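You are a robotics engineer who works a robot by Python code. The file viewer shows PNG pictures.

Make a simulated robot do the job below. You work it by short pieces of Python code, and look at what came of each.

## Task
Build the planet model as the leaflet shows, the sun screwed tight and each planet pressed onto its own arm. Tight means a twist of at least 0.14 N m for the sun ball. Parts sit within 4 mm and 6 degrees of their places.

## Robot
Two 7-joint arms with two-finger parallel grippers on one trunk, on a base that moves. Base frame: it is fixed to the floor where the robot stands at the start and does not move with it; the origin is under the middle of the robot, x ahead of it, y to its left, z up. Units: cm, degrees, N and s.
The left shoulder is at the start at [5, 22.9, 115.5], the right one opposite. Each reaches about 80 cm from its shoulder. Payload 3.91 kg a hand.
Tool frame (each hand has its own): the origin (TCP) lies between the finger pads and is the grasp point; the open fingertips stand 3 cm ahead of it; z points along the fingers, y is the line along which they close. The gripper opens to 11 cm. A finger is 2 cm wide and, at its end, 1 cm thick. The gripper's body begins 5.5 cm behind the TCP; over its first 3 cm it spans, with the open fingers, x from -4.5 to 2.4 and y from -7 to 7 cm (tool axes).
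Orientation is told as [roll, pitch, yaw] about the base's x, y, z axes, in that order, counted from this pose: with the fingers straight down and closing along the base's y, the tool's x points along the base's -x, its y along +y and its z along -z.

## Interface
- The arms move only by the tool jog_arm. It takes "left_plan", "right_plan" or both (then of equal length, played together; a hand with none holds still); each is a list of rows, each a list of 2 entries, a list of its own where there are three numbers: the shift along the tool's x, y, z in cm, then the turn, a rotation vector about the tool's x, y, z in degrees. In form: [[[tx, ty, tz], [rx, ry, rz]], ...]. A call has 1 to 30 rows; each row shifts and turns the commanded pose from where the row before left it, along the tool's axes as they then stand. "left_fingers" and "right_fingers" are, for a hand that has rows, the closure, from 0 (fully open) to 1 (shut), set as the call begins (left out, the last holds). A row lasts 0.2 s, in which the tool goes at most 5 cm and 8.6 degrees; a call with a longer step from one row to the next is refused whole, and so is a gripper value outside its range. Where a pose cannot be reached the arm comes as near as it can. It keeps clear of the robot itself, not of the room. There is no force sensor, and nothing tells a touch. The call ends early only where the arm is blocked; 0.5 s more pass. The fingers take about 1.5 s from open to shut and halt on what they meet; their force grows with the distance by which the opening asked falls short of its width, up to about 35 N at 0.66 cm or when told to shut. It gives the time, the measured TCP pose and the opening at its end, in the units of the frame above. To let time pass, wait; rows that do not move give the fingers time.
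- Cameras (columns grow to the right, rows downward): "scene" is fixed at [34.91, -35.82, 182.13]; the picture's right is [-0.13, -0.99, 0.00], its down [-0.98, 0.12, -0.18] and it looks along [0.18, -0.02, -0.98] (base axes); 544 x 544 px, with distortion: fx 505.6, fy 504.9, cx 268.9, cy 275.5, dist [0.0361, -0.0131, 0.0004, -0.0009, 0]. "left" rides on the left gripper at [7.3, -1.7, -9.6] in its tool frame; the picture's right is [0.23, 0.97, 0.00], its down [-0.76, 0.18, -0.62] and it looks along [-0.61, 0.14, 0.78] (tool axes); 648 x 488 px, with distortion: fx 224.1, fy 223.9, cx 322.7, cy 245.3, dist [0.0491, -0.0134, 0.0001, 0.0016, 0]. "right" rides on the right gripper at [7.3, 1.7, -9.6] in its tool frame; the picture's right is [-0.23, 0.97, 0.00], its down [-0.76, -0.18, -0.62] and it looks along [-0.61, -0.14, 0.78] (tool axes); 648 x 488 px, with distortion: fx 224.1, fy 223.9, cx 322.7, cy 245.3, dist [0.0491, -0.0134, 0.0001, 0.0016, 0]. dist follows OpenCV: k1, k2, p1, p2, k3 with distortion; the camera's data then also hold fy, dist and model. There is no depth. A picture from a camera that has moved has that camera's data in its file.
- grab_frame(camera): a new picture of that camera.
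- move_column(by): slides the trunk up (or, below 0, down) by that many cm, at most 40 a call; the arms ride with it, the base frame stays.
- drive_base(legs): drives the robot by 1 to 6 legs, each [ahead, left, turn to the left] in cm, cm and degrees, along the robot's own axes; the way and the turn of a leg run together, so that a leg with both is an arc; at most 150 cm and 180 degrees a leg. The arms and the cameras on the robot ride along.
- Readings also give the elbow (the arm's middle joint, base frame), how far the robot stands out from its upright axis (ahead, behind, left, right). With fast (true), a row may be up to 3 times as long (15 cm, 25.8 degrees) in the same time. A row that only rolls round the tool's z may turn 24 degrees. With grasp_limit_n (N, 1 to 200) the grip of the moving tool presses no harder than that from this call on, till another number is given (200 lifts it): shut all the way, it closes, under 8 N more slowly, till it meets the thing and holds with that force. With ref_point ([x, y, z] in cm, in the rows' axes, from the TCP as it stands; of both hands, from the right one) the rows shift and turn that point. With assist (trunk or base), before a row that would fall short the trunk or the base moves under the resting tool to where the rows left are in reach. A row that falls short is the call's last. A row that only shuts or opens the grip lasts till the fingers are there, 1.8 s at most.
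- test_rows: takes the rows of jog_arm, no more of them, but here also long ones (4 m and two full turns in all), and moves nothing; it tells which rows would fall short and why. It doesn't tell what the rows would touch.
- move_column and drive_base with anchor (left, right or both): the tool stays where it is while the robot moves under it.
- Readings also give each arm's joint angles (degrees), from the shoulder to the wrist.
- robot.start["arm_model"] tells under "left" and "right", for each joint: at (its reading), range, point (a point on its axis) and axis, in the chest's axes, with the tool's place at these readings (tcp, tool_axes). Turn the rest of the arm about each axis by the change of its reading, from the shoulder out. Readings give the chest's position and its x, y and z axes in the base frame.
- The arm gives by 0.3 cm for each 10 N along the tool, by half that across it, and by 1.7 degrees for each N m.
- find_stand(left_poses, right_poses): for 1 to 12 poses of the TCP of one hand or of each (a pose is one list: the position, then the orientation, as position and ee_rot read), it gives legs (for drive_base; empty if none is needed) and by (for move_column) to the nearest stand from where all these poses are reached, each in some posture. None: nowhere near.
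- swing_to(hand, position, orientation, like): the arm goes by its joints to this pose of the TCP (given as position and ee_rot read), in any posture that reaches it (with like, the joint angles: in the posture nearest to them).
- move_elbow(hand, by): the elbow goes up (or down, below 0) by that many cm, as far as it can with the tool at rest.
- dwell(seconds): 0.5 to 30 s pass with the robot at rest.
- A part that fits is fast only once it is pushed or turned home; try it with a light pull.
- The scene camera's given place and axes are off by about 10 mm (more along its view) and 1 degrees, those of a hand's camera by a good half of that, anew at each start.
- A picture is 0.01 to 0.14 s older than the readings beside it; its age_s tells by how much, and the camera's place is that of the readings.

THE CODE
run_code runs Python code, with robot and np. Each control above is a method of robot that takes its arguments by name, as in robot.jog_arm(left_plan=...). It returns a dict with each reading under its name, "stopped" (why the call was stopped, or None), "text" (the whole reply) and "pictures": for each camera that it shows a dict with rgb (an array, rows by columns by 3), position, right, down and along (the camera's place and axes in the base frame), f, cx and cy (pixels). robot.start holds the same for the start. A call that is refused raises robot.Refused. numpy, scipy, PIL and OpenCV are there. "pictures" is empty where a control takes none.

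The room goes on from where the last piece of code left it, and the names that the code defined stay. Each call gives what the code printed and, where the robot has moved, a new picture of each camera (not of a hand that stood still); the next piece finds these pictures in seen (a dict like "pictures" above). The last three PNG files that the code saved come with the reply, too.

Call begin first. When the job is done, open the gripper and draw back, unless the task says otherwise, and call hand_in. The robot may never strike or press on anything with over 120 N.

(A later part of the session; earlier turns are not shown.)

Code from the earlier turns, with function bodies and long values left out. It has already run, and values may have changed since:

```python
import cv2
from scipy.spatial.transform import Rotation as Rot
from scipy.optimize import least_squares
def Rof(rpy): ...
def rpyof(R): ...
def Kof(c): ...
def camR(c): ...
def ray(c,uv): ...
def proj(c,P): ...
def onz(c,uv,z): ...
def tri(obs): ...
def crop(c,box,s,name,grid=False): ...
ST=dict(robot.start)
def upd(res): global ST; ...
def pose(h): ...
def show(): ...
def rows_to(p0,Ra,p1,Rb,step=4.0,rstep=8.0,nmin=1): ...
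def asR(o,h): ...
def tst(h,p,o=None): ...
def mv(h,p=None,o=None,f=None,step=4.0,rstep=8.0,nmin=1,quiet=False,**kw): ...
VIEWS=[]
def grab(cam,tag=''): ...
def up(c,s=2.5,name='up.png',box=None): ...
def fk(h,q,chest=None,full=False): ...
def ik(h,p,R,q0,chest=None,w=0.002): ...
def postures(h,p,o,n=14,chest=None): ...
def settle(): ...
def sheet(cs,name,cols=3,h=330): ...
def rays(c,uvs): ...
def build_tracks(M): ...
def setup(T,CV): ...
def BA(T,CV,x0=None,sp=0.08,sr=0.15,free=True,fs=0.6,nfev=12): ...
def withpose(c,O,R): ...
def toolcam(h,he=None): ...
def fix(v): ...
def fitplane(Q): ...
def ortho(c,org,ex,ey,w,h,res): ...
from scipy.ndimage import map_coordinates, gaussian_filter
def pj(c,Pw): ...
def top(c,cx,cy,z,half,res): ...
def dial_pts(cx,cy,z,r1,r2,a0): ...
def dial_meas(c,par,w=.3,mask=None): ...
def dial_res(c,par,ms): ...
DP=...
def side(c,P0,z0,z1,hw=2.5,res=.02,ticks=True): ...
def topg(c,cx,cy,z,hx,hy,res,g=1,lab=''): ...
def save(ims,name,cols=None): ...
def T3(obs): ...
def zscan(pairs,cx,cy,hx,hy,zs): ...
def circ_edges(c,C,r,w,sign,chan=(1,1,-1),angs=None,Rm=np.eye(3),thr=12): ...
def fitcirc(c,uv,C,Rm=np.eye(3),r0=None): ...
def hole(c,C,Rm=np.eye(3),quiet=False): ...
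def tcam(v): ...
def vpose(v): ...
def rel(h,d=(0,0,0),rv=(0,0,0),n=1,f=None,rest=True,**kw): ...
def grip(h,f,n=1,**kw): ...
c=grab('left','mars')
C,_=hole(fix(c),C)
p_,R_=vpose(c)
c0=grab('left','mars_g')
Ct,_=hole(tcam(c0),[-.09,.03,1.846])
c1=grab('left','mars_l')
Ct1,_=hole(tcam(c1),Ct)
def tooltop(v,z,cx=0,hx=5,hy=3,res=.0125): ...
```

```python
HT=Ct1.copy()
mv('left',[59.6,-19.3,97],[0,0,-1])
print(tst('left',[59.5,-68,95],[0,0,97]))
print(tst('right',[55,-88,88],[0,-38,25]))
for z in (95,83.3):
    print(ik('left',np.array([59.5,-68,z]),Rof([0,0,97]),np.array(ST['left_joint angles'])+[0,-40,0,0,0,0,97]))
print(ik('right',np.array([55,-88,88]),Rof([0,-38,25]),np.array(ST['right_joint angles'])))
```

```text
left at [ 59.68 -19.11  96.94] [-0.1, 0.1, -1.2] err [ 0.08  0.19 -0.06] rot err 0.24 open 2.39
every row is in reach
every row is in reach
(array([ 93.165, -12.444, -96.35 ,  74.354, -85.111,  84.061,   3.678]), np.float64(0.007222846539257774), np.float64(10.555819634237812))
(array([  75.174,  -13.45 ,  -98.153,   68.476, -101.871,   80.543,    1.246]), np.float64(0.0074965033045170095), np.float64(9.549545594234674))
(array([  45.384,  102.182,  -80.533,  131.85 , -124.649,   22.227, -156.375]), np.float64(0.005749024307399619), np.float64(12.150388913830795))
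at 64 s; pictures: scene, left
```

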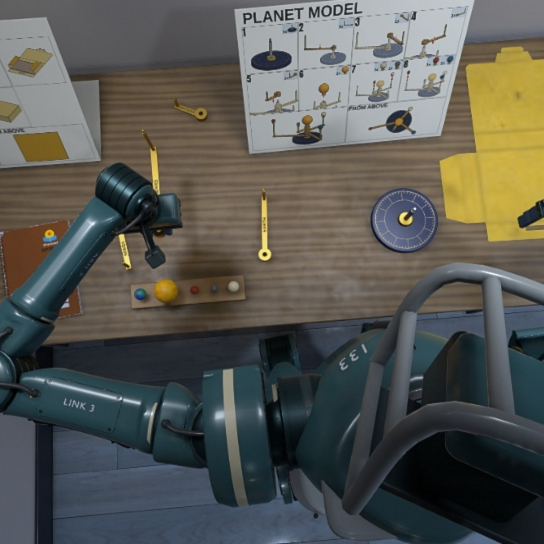

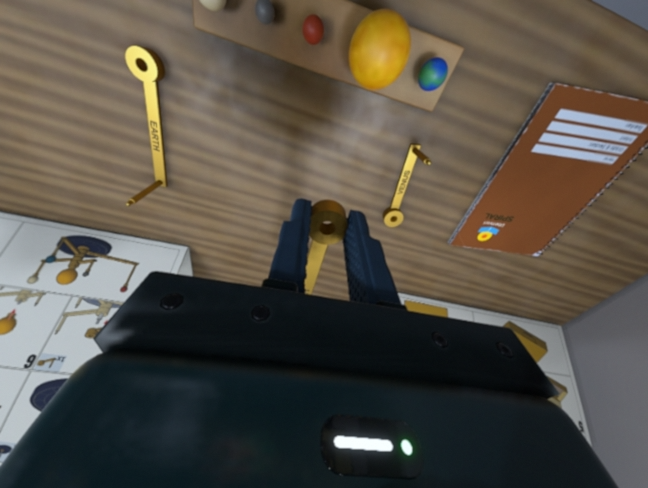

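```python
mv('right',[55,-88,88],[0,-38,25],f=1.0)
mv('left',[59.5,-68,95],[0,0,97],step=3);settle();show()
def dialfix(v,quiet=False):
    """camera pose refined against the dial (base taken as at DP)"""
    c=fix(v);O,R=c['position'].copy(),camR(c);xx=np.zeros(6)
    mk=lambda z_:withpose(c,O+z_[:3],Rot.from_rotvec(z_[3:],degrees=True).as_matrix()@R)
    for w in(.45,.3):
        ms=dial_meas(mk(xx),DP,w)
        if len(ms)<12: print('dial: too few',len(ms));return c
        def f(z_):
            r_=dial_res(mk(z_),DP,ms)/.15;return np.r_[np.sign(r_)*np.sqrt(2*np.log1p(r_**2/2)),z_[:3]/.15,z_[3:]/.1]
        xx=least_squares(f,xx).x
    if not quiet: print('dial n',len(ms),'corr',xx,'res',np.median(np.abs(dial_res(mk(xx),DP,ms))).round(2))
    return mk(xx)
def tool_from(c,h):
    tc=toolcam(h);R=camR(c)@camR(tc).T;return c['position']-R@tc['position'],R
POST=np.array([DP[0],DP[1],87.03])
def hubcheck(h='left',zt=None):
    v=grab(h,'hub');c=dialfix(v);Ht,_=hole(tcam(v),HT,quiet=True);p_,R_=tool_from(c,h);Hw=p_+R_@Ht
    print('hub in tool',Ht,'hub top world',Hw,'off post',Hw[:2]-POST[:2],'rpy',rpyof(R_));return v,c,Hw,R_
v,c,Hw,R_=hubcheck();vr=grab('right','obs');cr=dialfix(vr)
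save([side(cr,DP,77,97,hw=5,res=.02)],'a.png')
```

```text
right at [ 54.94 -87.88  87.9 ] [-0.2, -38.0, 25.2] err [-0.06  0.12 -0.1 ] rot err 0.18 open 0.01
left at [ 59.74 -68.28  94.9 ] [-0.3, 0.1, 97.2] err [ 0.24 -0.28 -0.1 ] rot err 0.37 open 2.39
left [59.73, -68.27, 94.9] [-0.2, 0.0, 97.1] open 2.39 q [86.9, -12.8, -89.4, 73.1, -93.5, 90.4, 3.4] elb [55.71, -38.58, 113.91]
right [54.93, -87.89, 87.93] [-0.2, -37.9, 25.1] open 0.01 q [82.0, 102.9, -112.2, 131.9, -119.4, 29.5, -165.9] elb [20.38, -105.7, 115.08]
t 70.0 robot [20.95, -52.35, -0.3] chest [20.76, -52.35, 115.4]
dial n 119 corr [-0.048  0.077 -0.066  0.085  0.125  0.05 ] res 0.07
hub in tool [-0.098 -0.018  1.846] hub top world [ 59.619 -68.108  92.988] off post [ 0.154 -0.104] rpy [-0.099 -0.156 97.234]
dial n 72 corr [ 0.068 -0.037 -0.037  0.032 -0.085  0.075] res 0.06
at 70 s; pictures: scene, right, left, a.png
```

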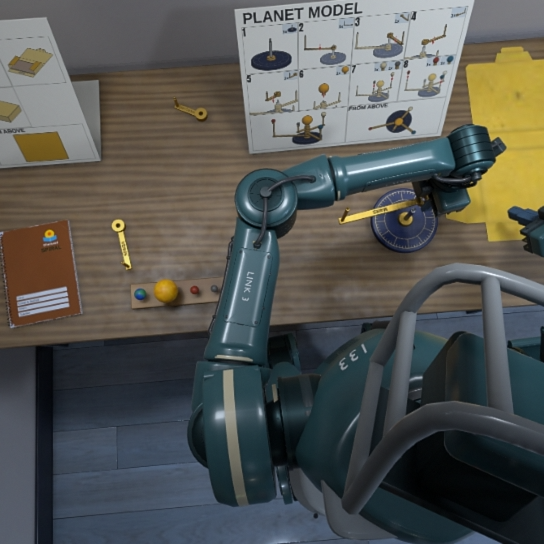

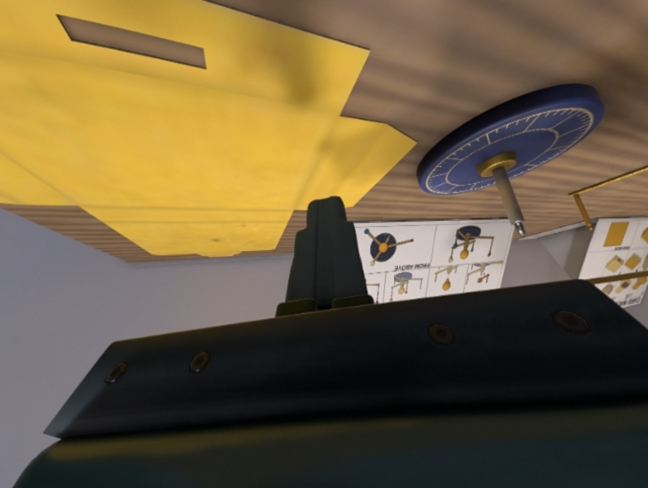

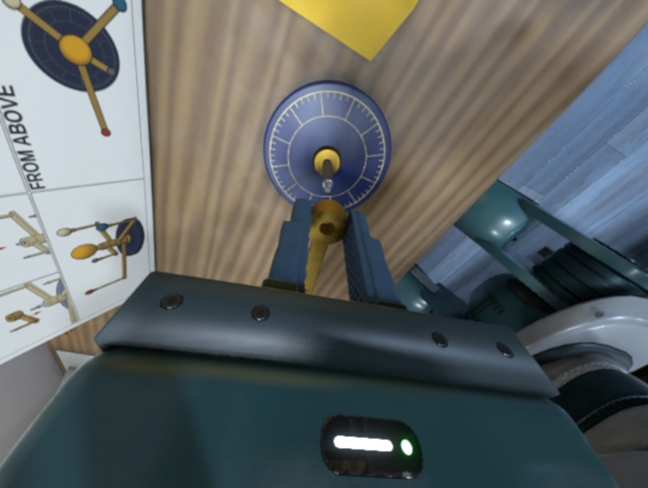

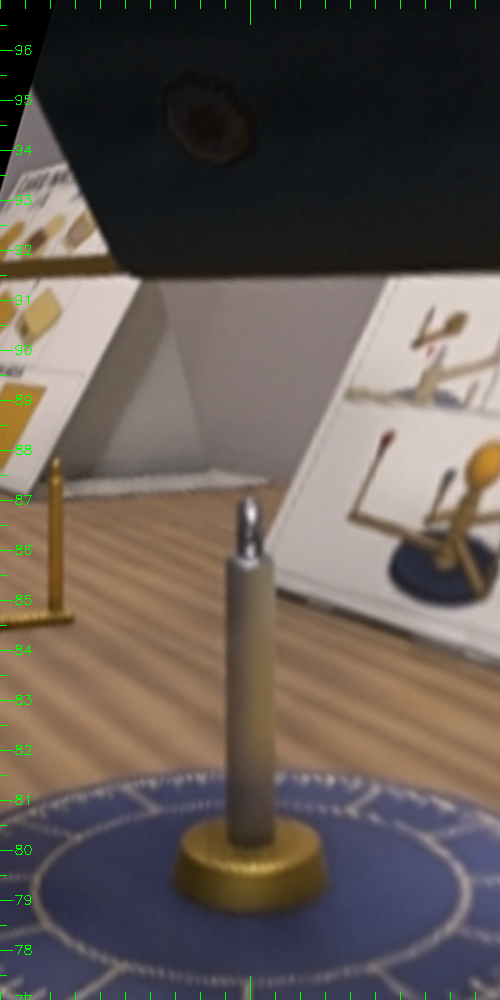

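```python
rel('left',[POST[0]-Hw[0],POST[1]-Hw[1],88.9-Hw[2]],n=5)
v,c,Hw,R_=hubcheck();vr=grab('right','obs');cr=dialfix(vr)
def bright(a,g=.7): return np.clip((a/255.)**g*255,0,255).astype(np.uint8)
def vline(a):
    a=a.copy();X=a.shape[1]//2;a[::4,X]=(255,0,0);return a
save([vline(bright(side(cr,DP,78,92,hw=5,res=.015))),vline(bright(side(c,DP,76,92,hw=3,res=.017)))],'a.png')
```

```text
left moved [-0.16 -0.11 -4.26] -> [59.57, -68.38, 90.64] [-0.2, 0.0, 97.1] open 2.39
dial n 103 corr [ 0.024  0.113 -0.001  0.092  0.109  0.017] res 0.05
hub in tool [-0.095 -0.017  1.846] hub top world [ 59.516 -68.112  88.898] off post [ 0.052 -0.107] rpy [-0.022 -0.209 97.252]
dial n 66 corr [ 0.068 -0.033 -0.033 -0.003 -0.095  0.067] res 0.05
at 72 s; pictures: scene, left, a.png
```

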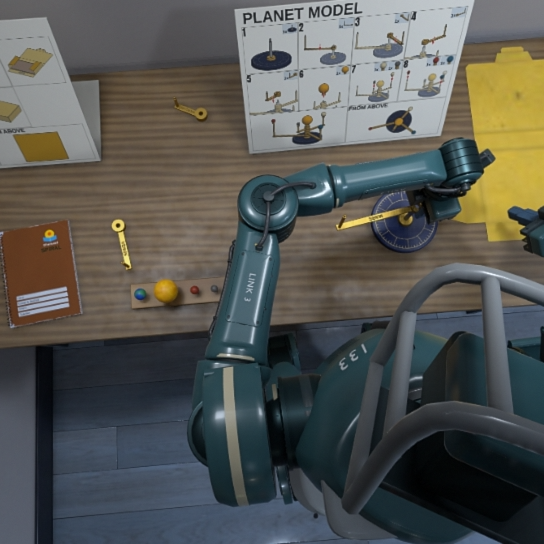

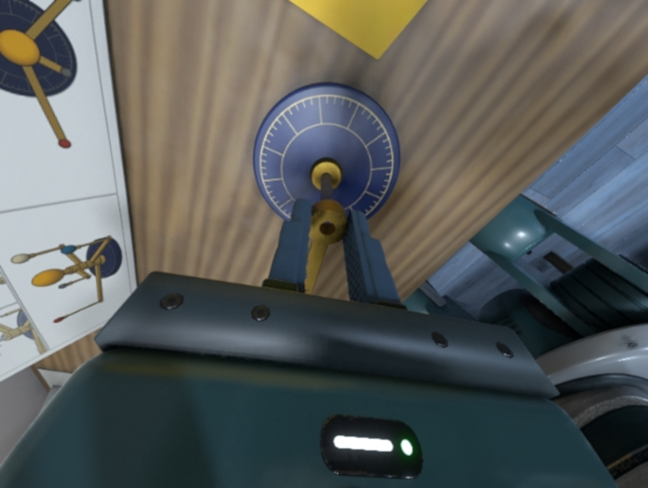

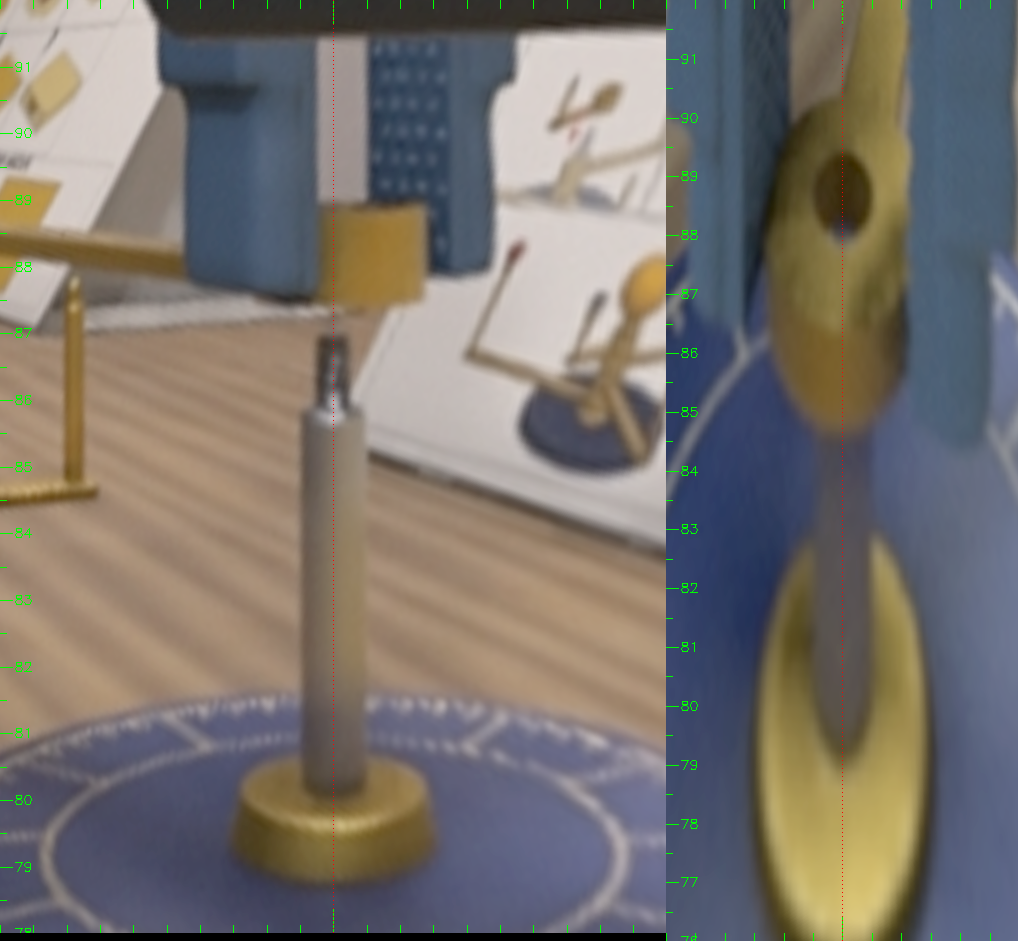

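```python
rel('left',[POST[0]-Hw[0],POST[1]-Hw[1],-1.2],n=4)
v,c,Hw,R_=hubcheck();vr=grab('right','obs');cr=dialfix(vr)
save([vline(bright(side(cr,DP,78,92,hw=5,res=.015))),vline(bright(side(c,DP,76,92,hw=3,res=.017)))],'a.png')
```

```text
left moved [-0.14  0.46 -1.11] -> [59.43, -67.92, 89.53] [-0.2, 0.0, 97.1] open 2.39
dial n 101 corr [ 0.075 -0.035 -0.078  0.054  0.145  0.044] res 0.06
hub in tool [-0.095 -0.018  1.846] hub top world [ 59.439 -67.907  87.728] off post [-0.025  0.097] rpy [-0.083 -0.244 97.258]
dial n 71 corr [ 0.064 -0.031 -0.036 -0.001 -0.103  0.061] res 0.06
at 73 s; pictures: scene, left, a.png
```

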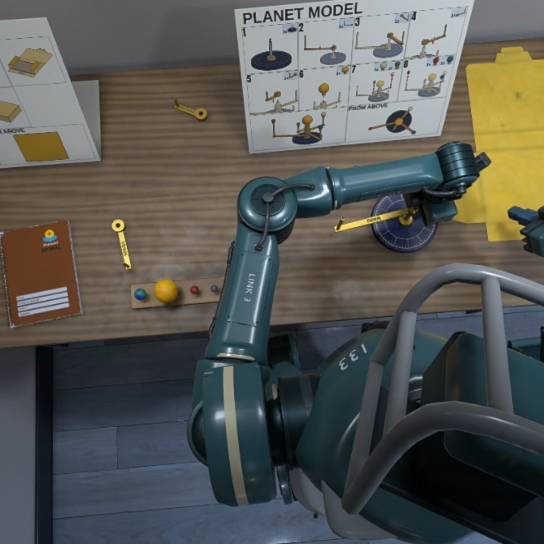

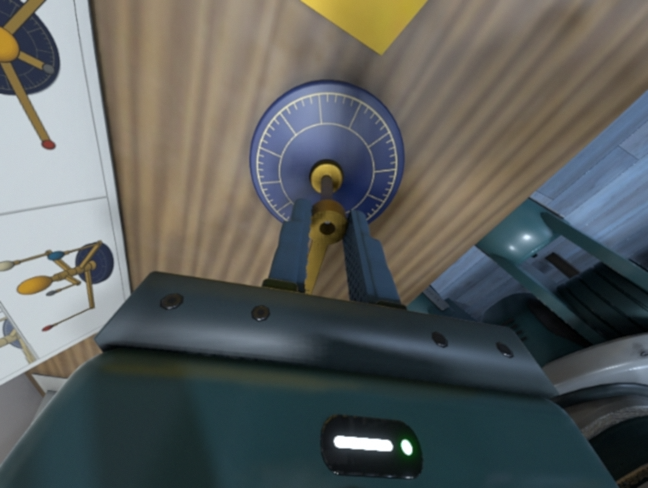

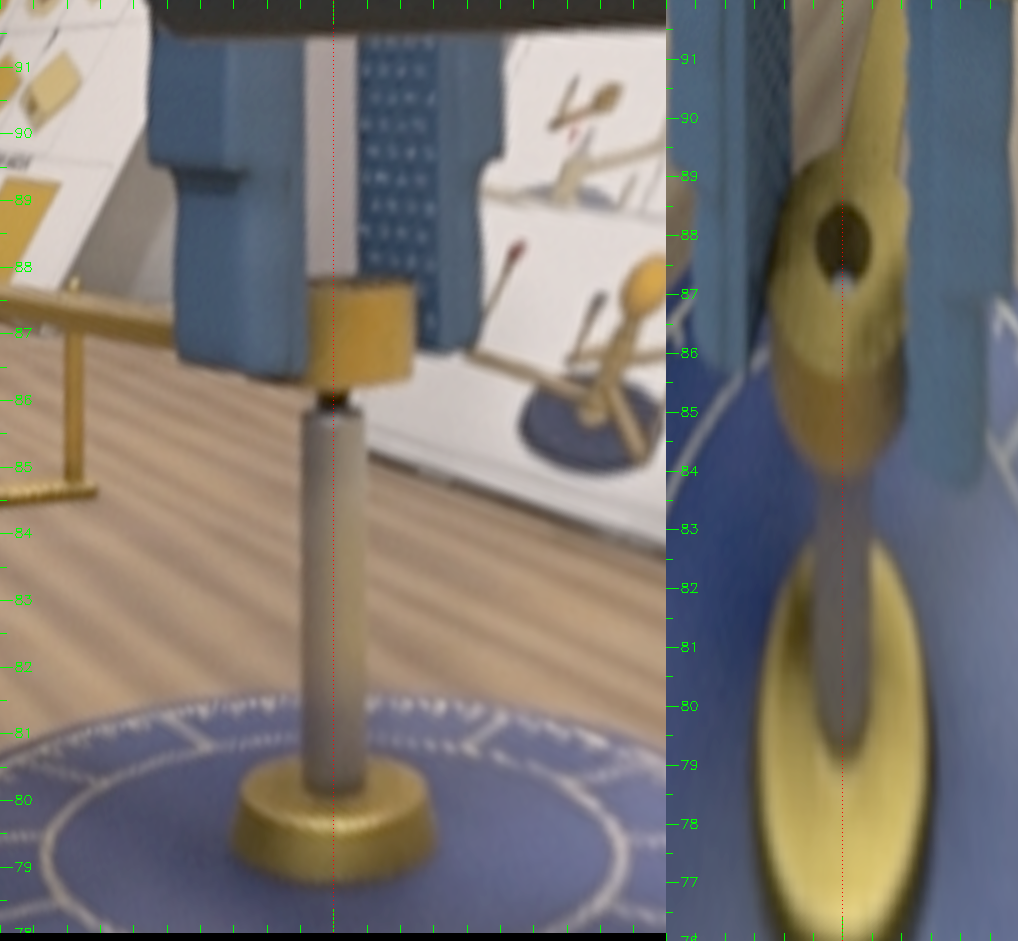

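```python
rel('left',[0.02,-0.08,0],n=1);v,c,Hw,R_=hubcheck()
rel('left',[0,0,-1.2],n=8)
v,c,Hw,R_=hubcheck();vr=grab('right','obs');cr=dialfix(vr)
save([vline(bright(side(cr,DP,78,92,hw=5,res=.015))),vline(bright(side(c,DP,76,92,hw=3,res=.017)))],'a.png')
```

```text
left moved [0.01 0.01 0.01] -> [59.44, -67.91, 89.54] [-0.2, 0.0, 97.1] open 2.39
dial n 101 corr [ 0.076 -0.045 -0.08   0.055  0.148  0.046] res 0.06
hub in tool [-0.093 -0.019  1.846] hub top world [ 59.451 -67.91   87.737] off post [-0.014  0.095] rpy [-0.087 -0.245 97.271]
left moved [ 0.04 -0.17 -1.05] -> [59.48, -68.08, 88.49] [-0.2, 0.0, 97.1] open 2.39
dial n 97 corr [-0.013  0.039 -0.156  0.055  0.122  0.006] res 0.06
hub in tool [-0.101 -0.02   1.846] hub top world [ 59.441 -67.985  86.539] off post [-0.024  0.02 ] rpy [-0.06  -0.236 97.265]
dial n 69 corr [ 0.068 -0.033 -0.036  0.012 -0.09   0.062] res 0.06
at 77 s; pictures: scene, left, a.png
```

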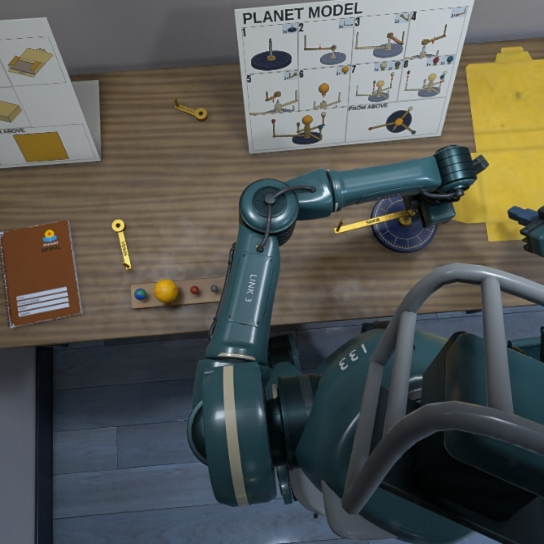

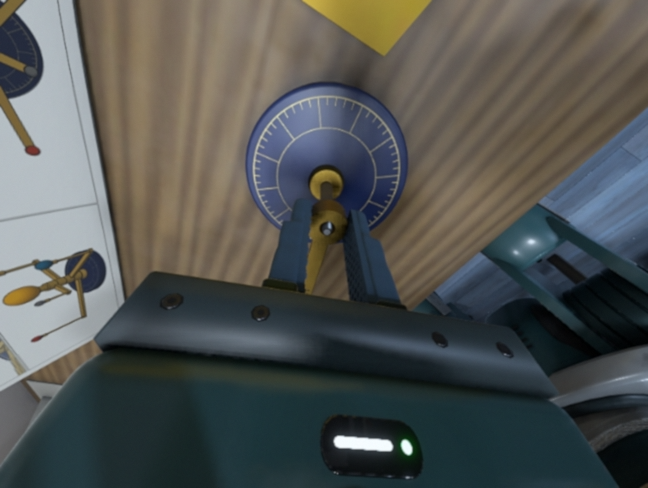

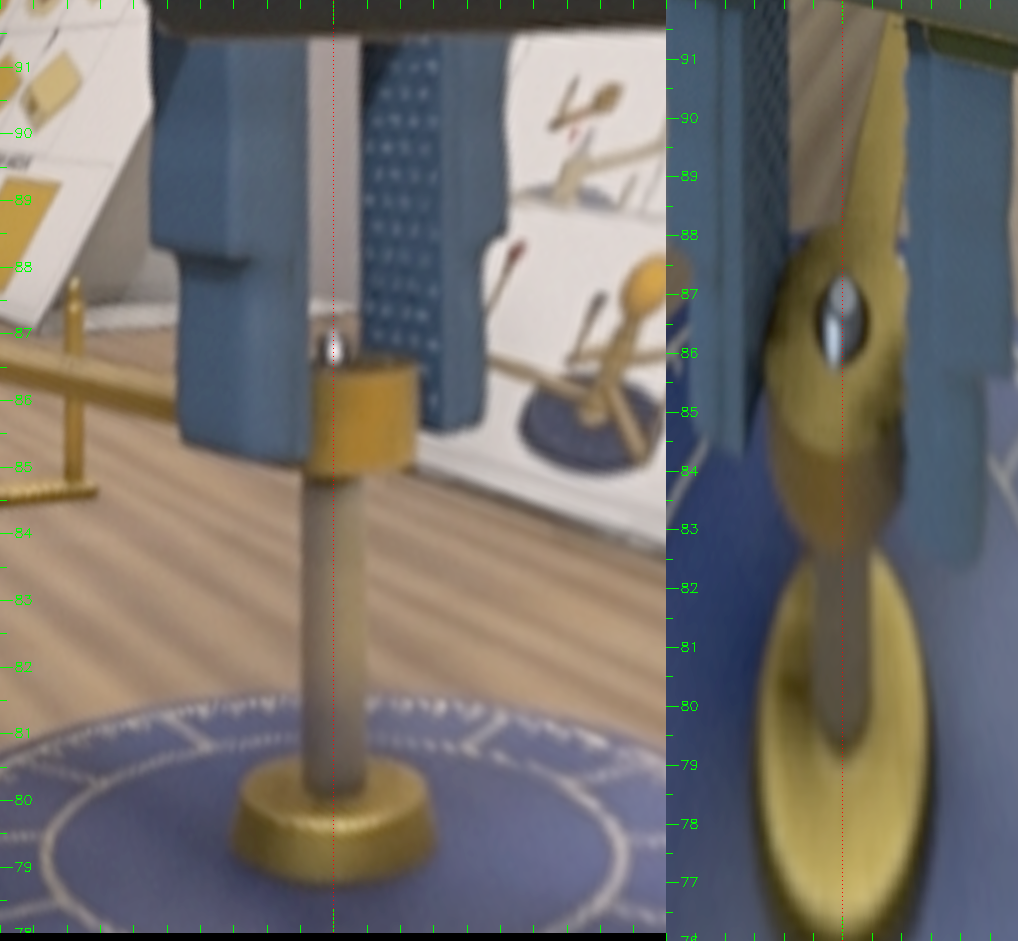

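```python
rel('left',[0,0,-4.4],n=14)
v,c,Hw,R_=hubcheck();vr=grab('right','obs');cr=dialfix(vr)
save([vline(bright(side(cr,DP,78,92,hw=5,res=.015))),vline(bright(side(c,DP,76,92,hw=3,res=.017)))],'a.png')
```

```text
left moved [ 0.11  0.04 -4.3 ] -> [59.59, -68.04, 84.19] [-0.2, 0.0, 97.1] open 2.39
dial n 98 corr [-0.021 -0.006 -0.149  0.112  0.16  -0.011] res 0.08
hub in tool [-0.091 -0.021  1.846] hub top world [ 59.463 -67.981  82.217] off post [-0.002  0.023] rpy [-0.034 -0.17  97.29 ]
dial n 56 corr [ 0.066 -0.037 -0.058  0.042 -0.122  0.073] res 0.06
at 80 s; pictures: scene, left, a.png
```

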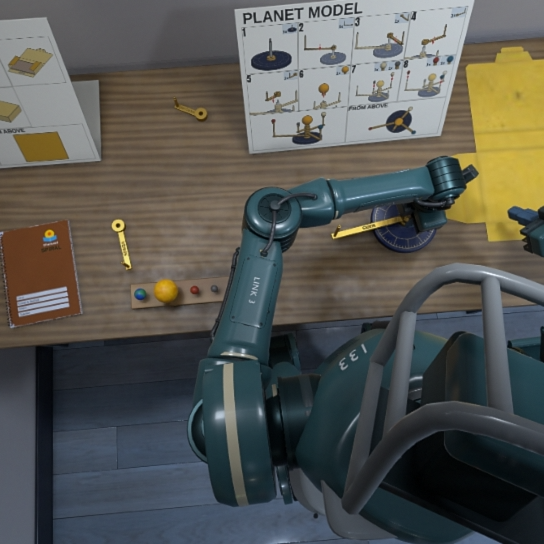

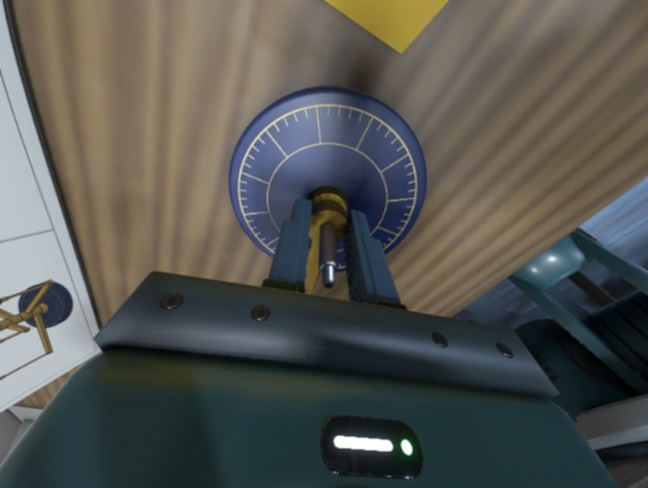

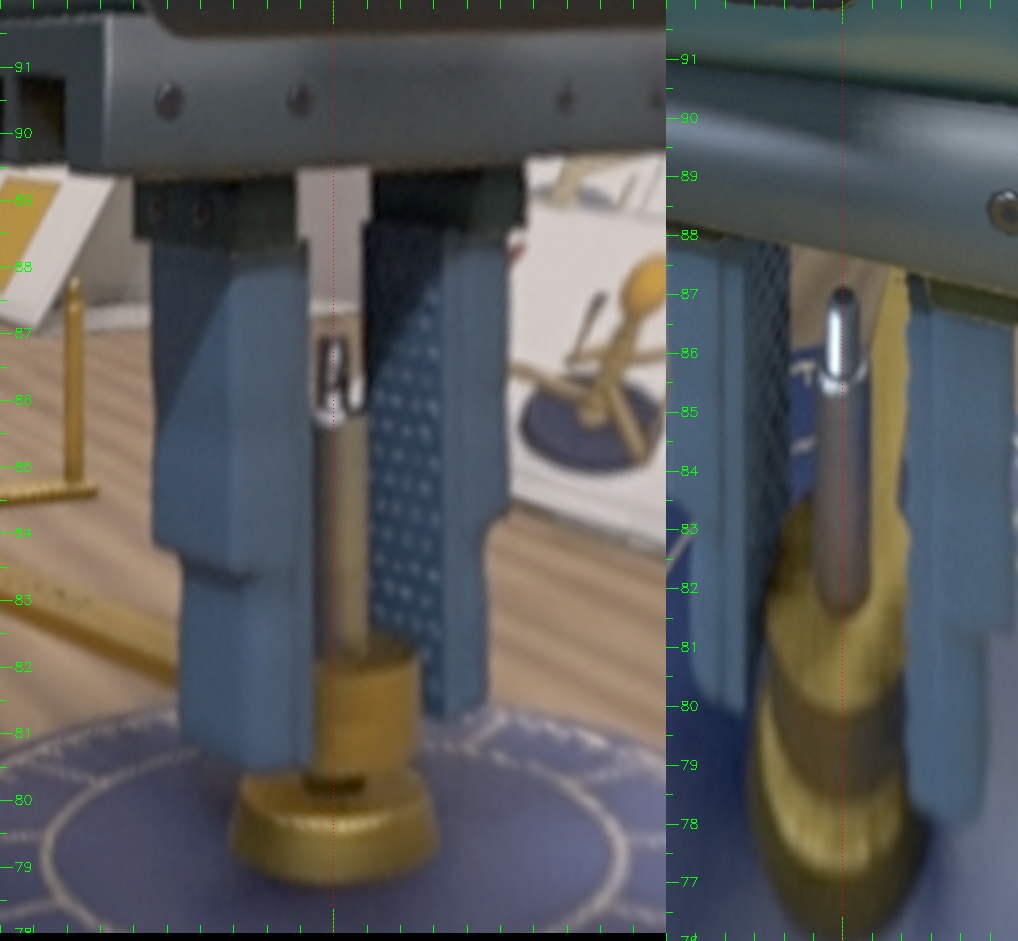

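```python
rel('left',[0,0,-0.75],n=5)
v,c,Hw,R_=hubcheck();vr=grab('right','obs');cr=dialfix(vr);a1=vline(bright(side(cr,DP,78,92,hw=5,res=.015)))
grip('left',0.62)
rel('left',[0,0,10],n=8)
v=grab('left','after');c=dialfix(v);vr=grab('right','obs');cr=dialfix(vr)
save([a1,vline(bright(side(cr,DP,78,92,hw=5,res=.015)))],'a.png')
save([topg(c,59,-60,80.65,8,12,.02)],'b.png')
```

```text
left moved [ 0.   -0.14 -0.74] -> [59.59, -68.18, 83.45] [-0.2, 0.0, 97.1] open 2.39
dial n 97 corr [-0.002  0.093 -0.047  0.047  0.196  0.085] res 0.07
hub in tool [-0.091 -0.016  1.846] hub top world [ 59.477 -67.988  81.574] off post [0.012 0.017] rpy [-0.033 -0.257 97.256]
dial n 59 corr [ 0.066 -0.03  -0.051  0.044 -0.098  0.066] res 0.07
left opening 4.2 [59.52, -68.16, 83.26] [-0.2, 0.0, 97.1]
left moved [ 0.03  0.   10.  ] -> [59.55, -68.16, 93.26] [-0.2, 0.0, 97.1] open 4.2
dial n 118 corr [-0.004  0.036 -0.031  0.097  0.152  0.012] res 0.06
dial n 69 corr [ 0.06  -0.037 -0.038  0.025 -0.098  0.057] res 0.06
at 86 s; pictures: scene, left, a.png, b.png
```

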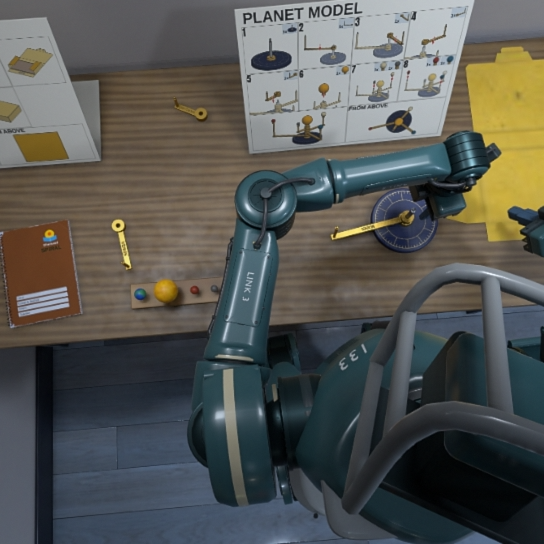

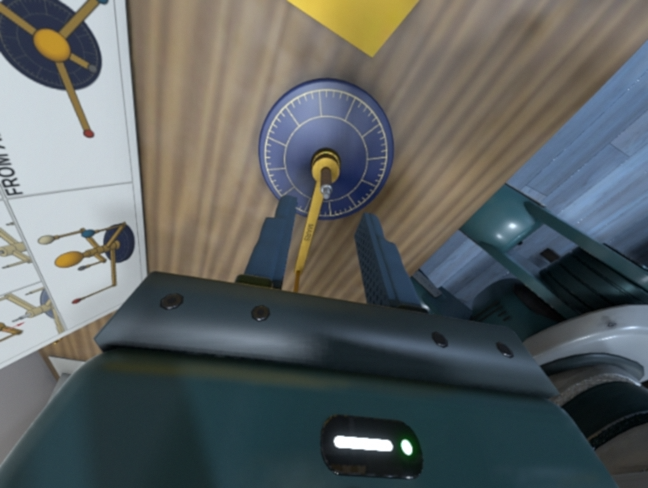

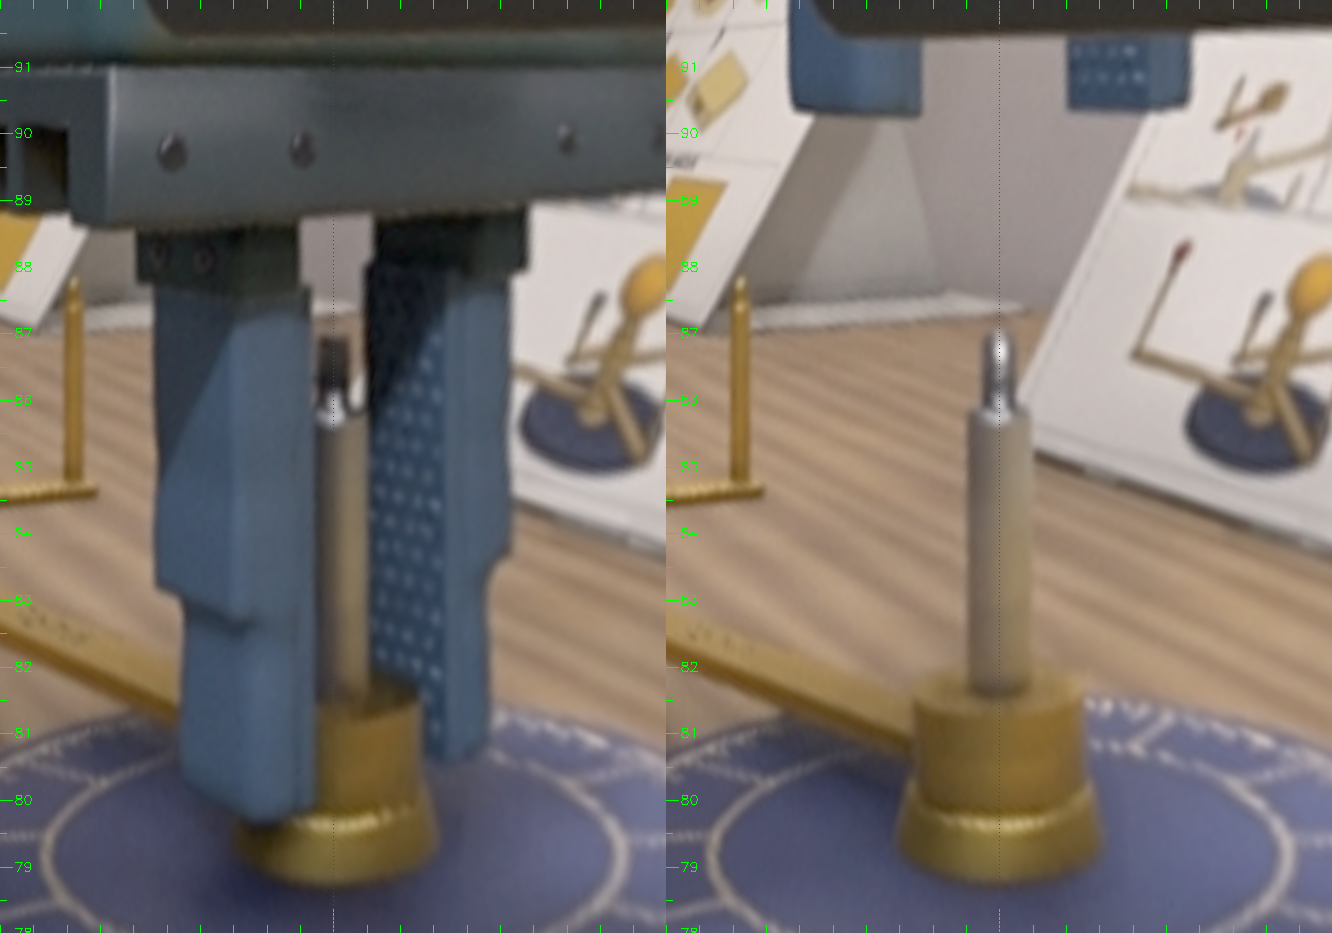

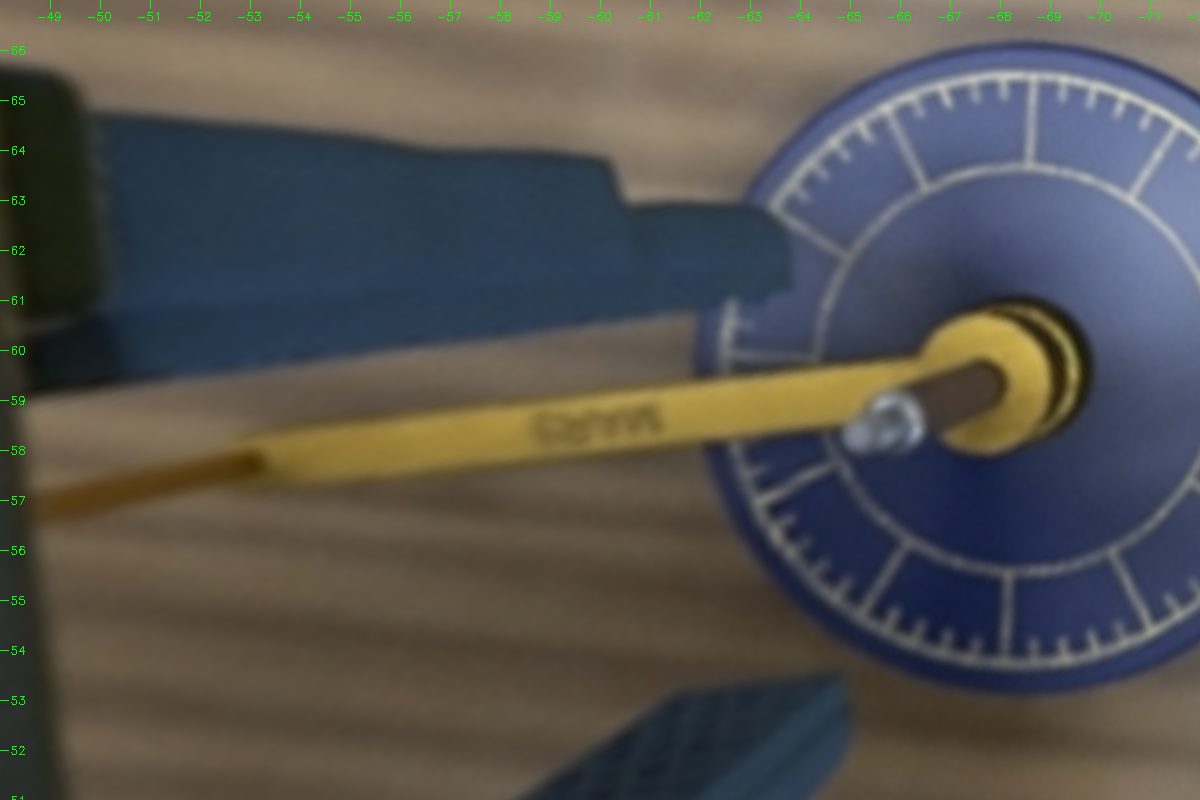

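```python
def approach(C0,yaw,h='left',z=84):
    v=grab(h,'pre');C,r=hole(fix(v),[C0[0],C0[1],79.42])
    assert np.linalg.norm(C[:2]-np.array(C0[:2]))<.6 and .4<r<.55,'hub not where expected'
    mv(h,[C[0],C[1],z],[0,0,yaw],step=2.5,f=0.6);settle();v=grab(h,'pre');C,r=hole(fix(v),C);p_,R_=vpose(v)
    print('tcp',p_,rpyof(R_),'hub in tool',R_.T@(C-p_));return v,C,p_,R_
mv('left',[59.5,-68,97],[0,0,97])
mv('left',[55.9,-37.7,94],[0,0,-6.7]);settle()
v,C,p_,R_=approach([55.9,-37.68],-6.7)
save([topg(fix(v),58,-37.7,79.42,6,6,.0125,lab=v['id'])],'a.png')
```

```text
left at [ 59.28 -68.08  97.02] [-0.2, 0.1, 97.2] err [-0.22 -0.08  0.02] rot err 0.3 open 4.2
left at [ 55.95 -37.62  94.07] [0.0, 0.0, -6.9] err [0.05 0.08 0.07] rot err 0.2 open 4.2
hole [ 55.937 -37.692  79.42 ] r 0.458 sd 0.003 n 60
left at [ 55.88 -37.45  84.05] [0.1, 0.1, -6.8] err [-0.057  0.242  0.05 ] rot err 0.17 open 4.38
hole [ 55.952 -37.626  79.42 ] r 0.485 sd 0.006 n 60
tcp [ 55.926 -37.416  84.137] [ 0.27   0.006 -6.792] hub in tool [-0.052 -0.228  4.716]
at 92 s; pictures: scene, left, a.png
```

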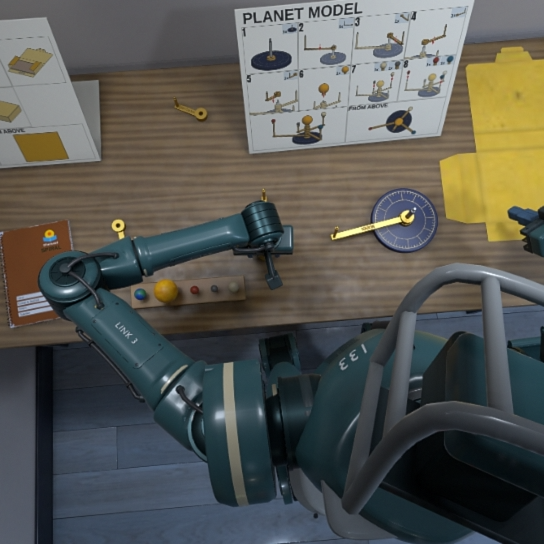

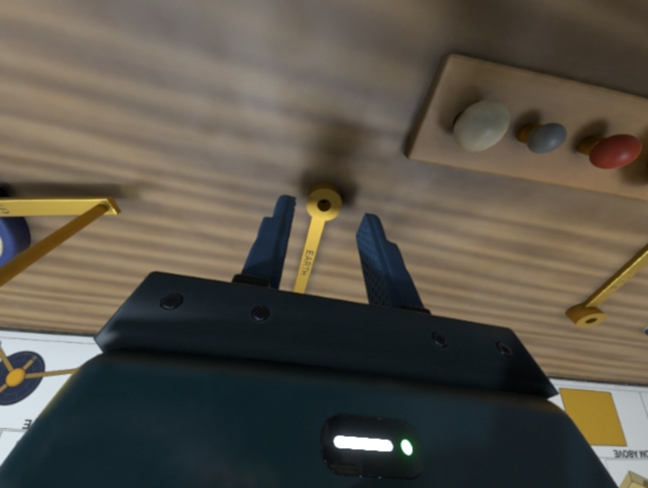

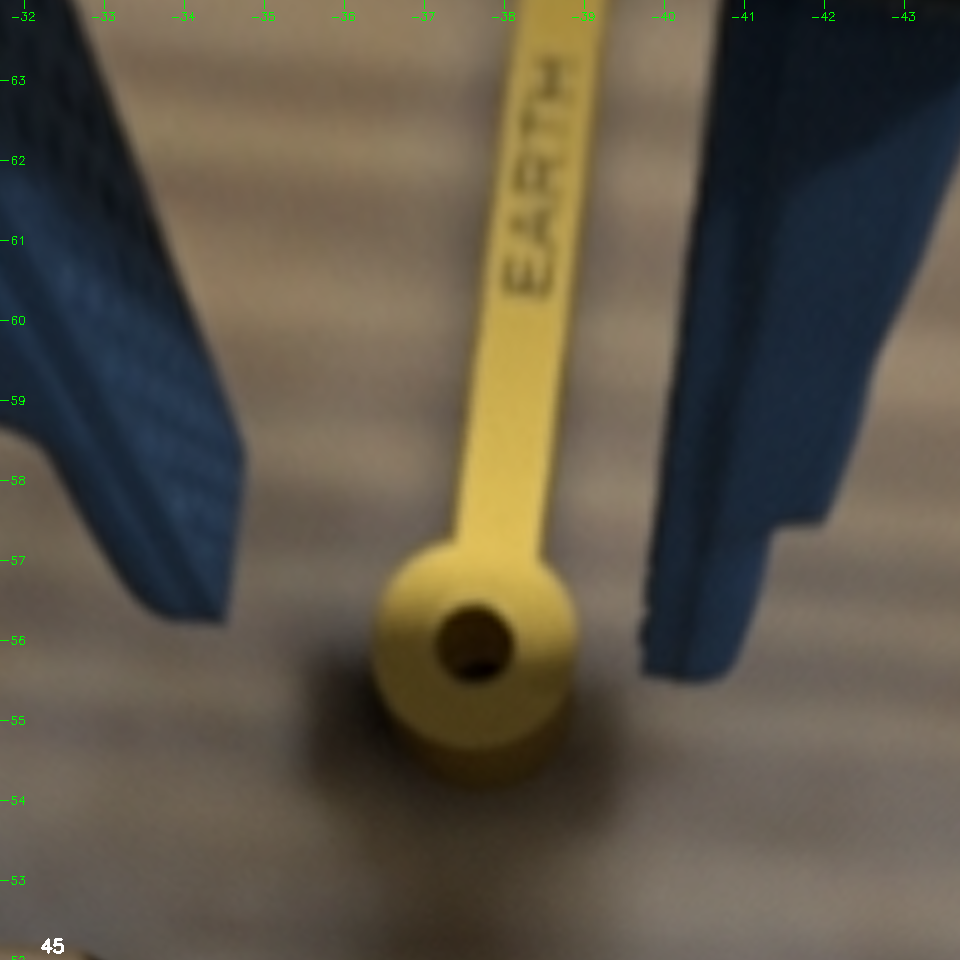

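```python
def pickhub(C,p_,h='left'):
    global HT
    rel(h,np.array([C[0],C[1],81.27])-p_,n=5,f=0.64)
    v=grab(h,'low');C,_=hole(fix(v),C);p_,R_=vpose(v);Ht=R_.T@(C-p_);print('tcp',p_,rpyof(R_),'hub in tool',Ht)
    assert np.linalg.norm(Ht[:2])<.3
    grip(h,1.0,grasp_limit_n=30)
    c0=grab(h,'g');Ct,_=hole(tcam(c0),Ht)
    rel(h,[0,0,3],n=5);c1=grab(h,'l');HT,_=hole(tcam(c1),Ct)
    save([tooltop(c0,HT[2],cx=-2),tooltop(c1,HT[2],cx=-2)],'a.png')
pickhub(C,p_)
mv('left',[55.9,-39,97],[0,0,-6.7])
print(tst('left',[59,-55,97],[0,0,110]))
```

```text
left moved [ 0.12 -0.41 -3.  ] -> [56.01, -37.86, 81.1] [0.0, 0.1, -6.8] open 3.98
hole [ 55.996 -37.683  79.42 ] r 0.505 sd 0.006 n 60
tcp [ 55.997 -37.791  81.116] [ 0.211  0.12  -6.76 ] hub in tool [0.01  0.101 1.696]
left opening 2.4 [56.01, -37.85, 81.1] [0.0, 0.0, -6.7]
hole [ 0.005 -0.018  1.696] r 0.501 sd 0.005 n 60
left moved [ 0.03 -0.01  3.08] -> [56.04, -37.86, 84.18] [0.0, 0.1, -6.7] open 2.4
hole [-0.004 -0.013  1.696] r 0.489 sd 0.009 n 58
left at [ 55.83 -39.    96.86] [0.1, 0.1, -6.7] err [-0.07  0.   -0.14] rot err 0.14 open 2.4
every row is in reach
at 100 s; pictures: scene, left, a.png
```

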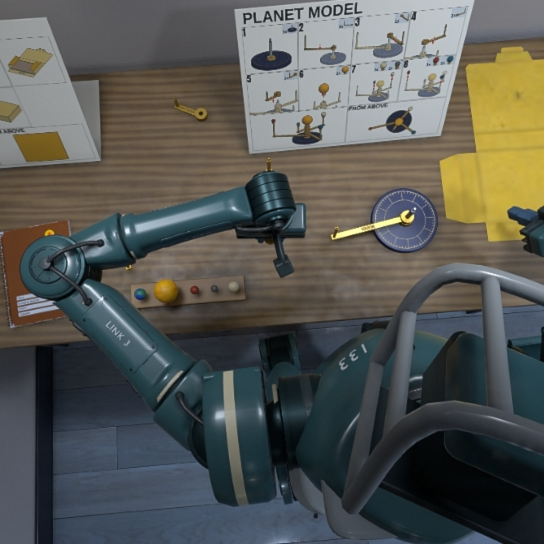

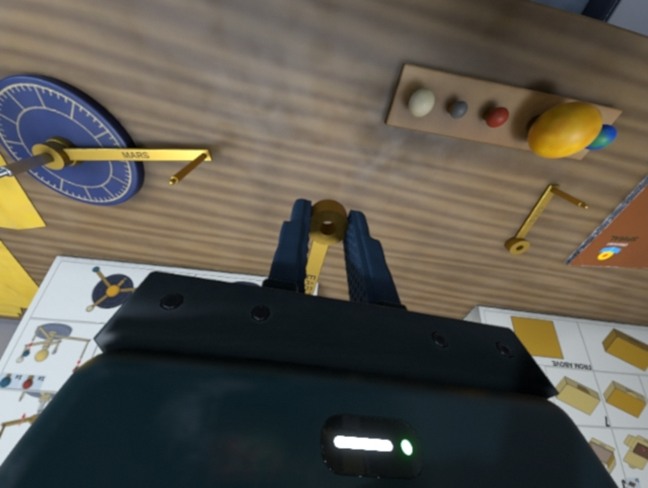

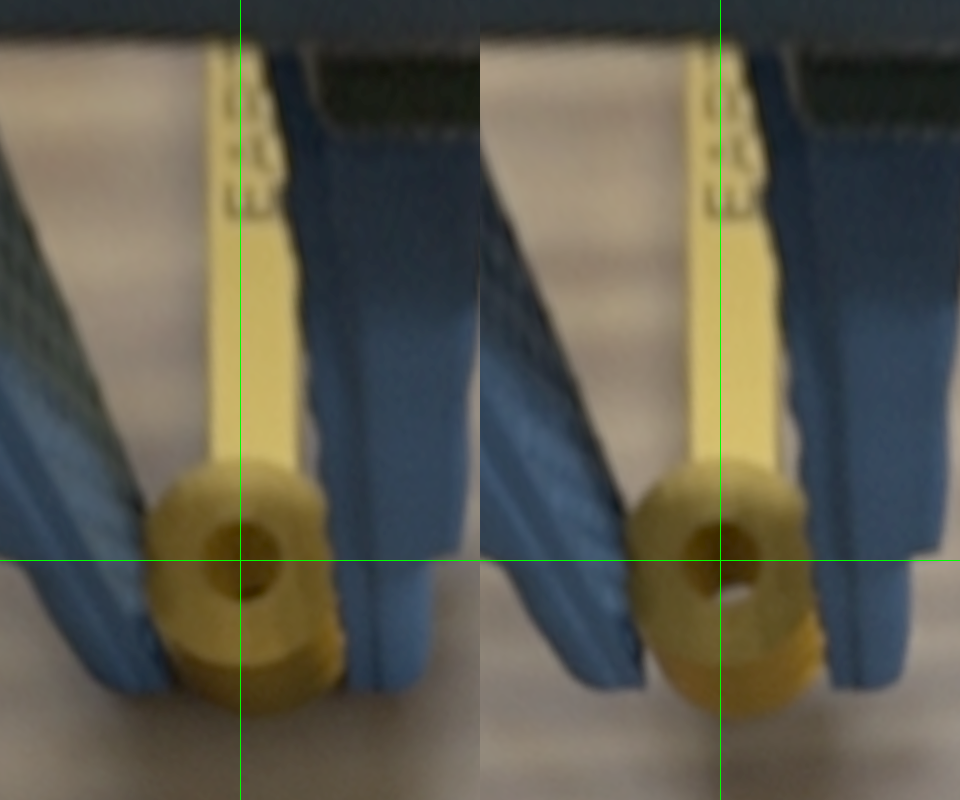

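```python
mv('left',[59.5,-55,97],[0,0,110],step=3)
t=tst('left',[59.5,-68,95],[0,0,227]);print(t);assert 'every' in t
mv('left',[59.5,-68,95],[0,0,227],step=3);settle();show()
def look():
    global v,c,Hw,R_,vr,cr
    v,c,Hw,R_=hubcheck();vr=grab('right','obs');cr=dialfix(vr)
    save([vline(bright(side(cr,DP,78,92,hw=5,res=.015))),vline(bright(side(c,DP,76,92,hw=3,res=.017)))],'a.png')
look()
assert np.linalg.norm(Hw[:2]-POST[:2])<.6
rel('left',[POST[0]-Hw[0],POST[1]-Hw[1],88.9-Hw[2]],n=6);look()
```

```text
left at [ 59.47 -54.9   97.15] [-0.1, 0.3, 110.1] err [-0.03  0.1   0.15] rot err 0.33 open 2.4
every row is in reach
left at [ 59.44 -67.96  94.75] [-0.2, 0.4, -133.1] err [-0.06  0.04 -0.25] rot err 0.46 open 2.4
left [59.44, -67.93, 94.76] [-0.1, 0.3, -133.3] open 2.4 q [86.4, -12.5, -89.6, 73.8, -93.8, 90.4, 133.2] elb [55.52, -38.27, 114.06]
right [55.0, -87.96, 87.85] [-0.1, -37.9, 25.0] open 0.01 q [84.4, 102.8, -115.0, 131.6, -120.0, 29.5, -165.8] elb [20.42, -105.86, 115.34]
t 106.9 robot [20.95, -52.35, -0.3] chest [20.89, -52.35, 115.69]
dial n 111 corr [-0.047 -0.076 -0.049 -0.007 -0.093 -0.004] res 0.06
hub in tool [ 0.007 -0.012  1.696] hub top world [ 59.418 -68.055  93.085] off post [-0.047 -0.05 ] rpy [  -0.044    0.332 -133.325]
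dial n 71 corr [ 0.028 -0.003 -0.009  0.034 -0.103  0.044] res 0.07
left moved [ 0.21 -0.11 -4.12] -> [59.65, -68.04, 90.64] [-0.1, 0.3, -133.3] open 2.4
dial n 95 corr [-0.099  0.075  0.036 -0.008 -0.036  0.087] res 0.06
hub in tool [ 0.008 -0.012  1.696] hub top world [ 59.521 -67.967  88.987] off post [0.057 0.038] rpy [  -0.018    0.326 -133.396]
dial n 64 corr [ 0.035 -0.007 -0.008  0.039 -0.087  0.06 ] res 0.08
at 109 s; pictures: scene, left, a.png
```

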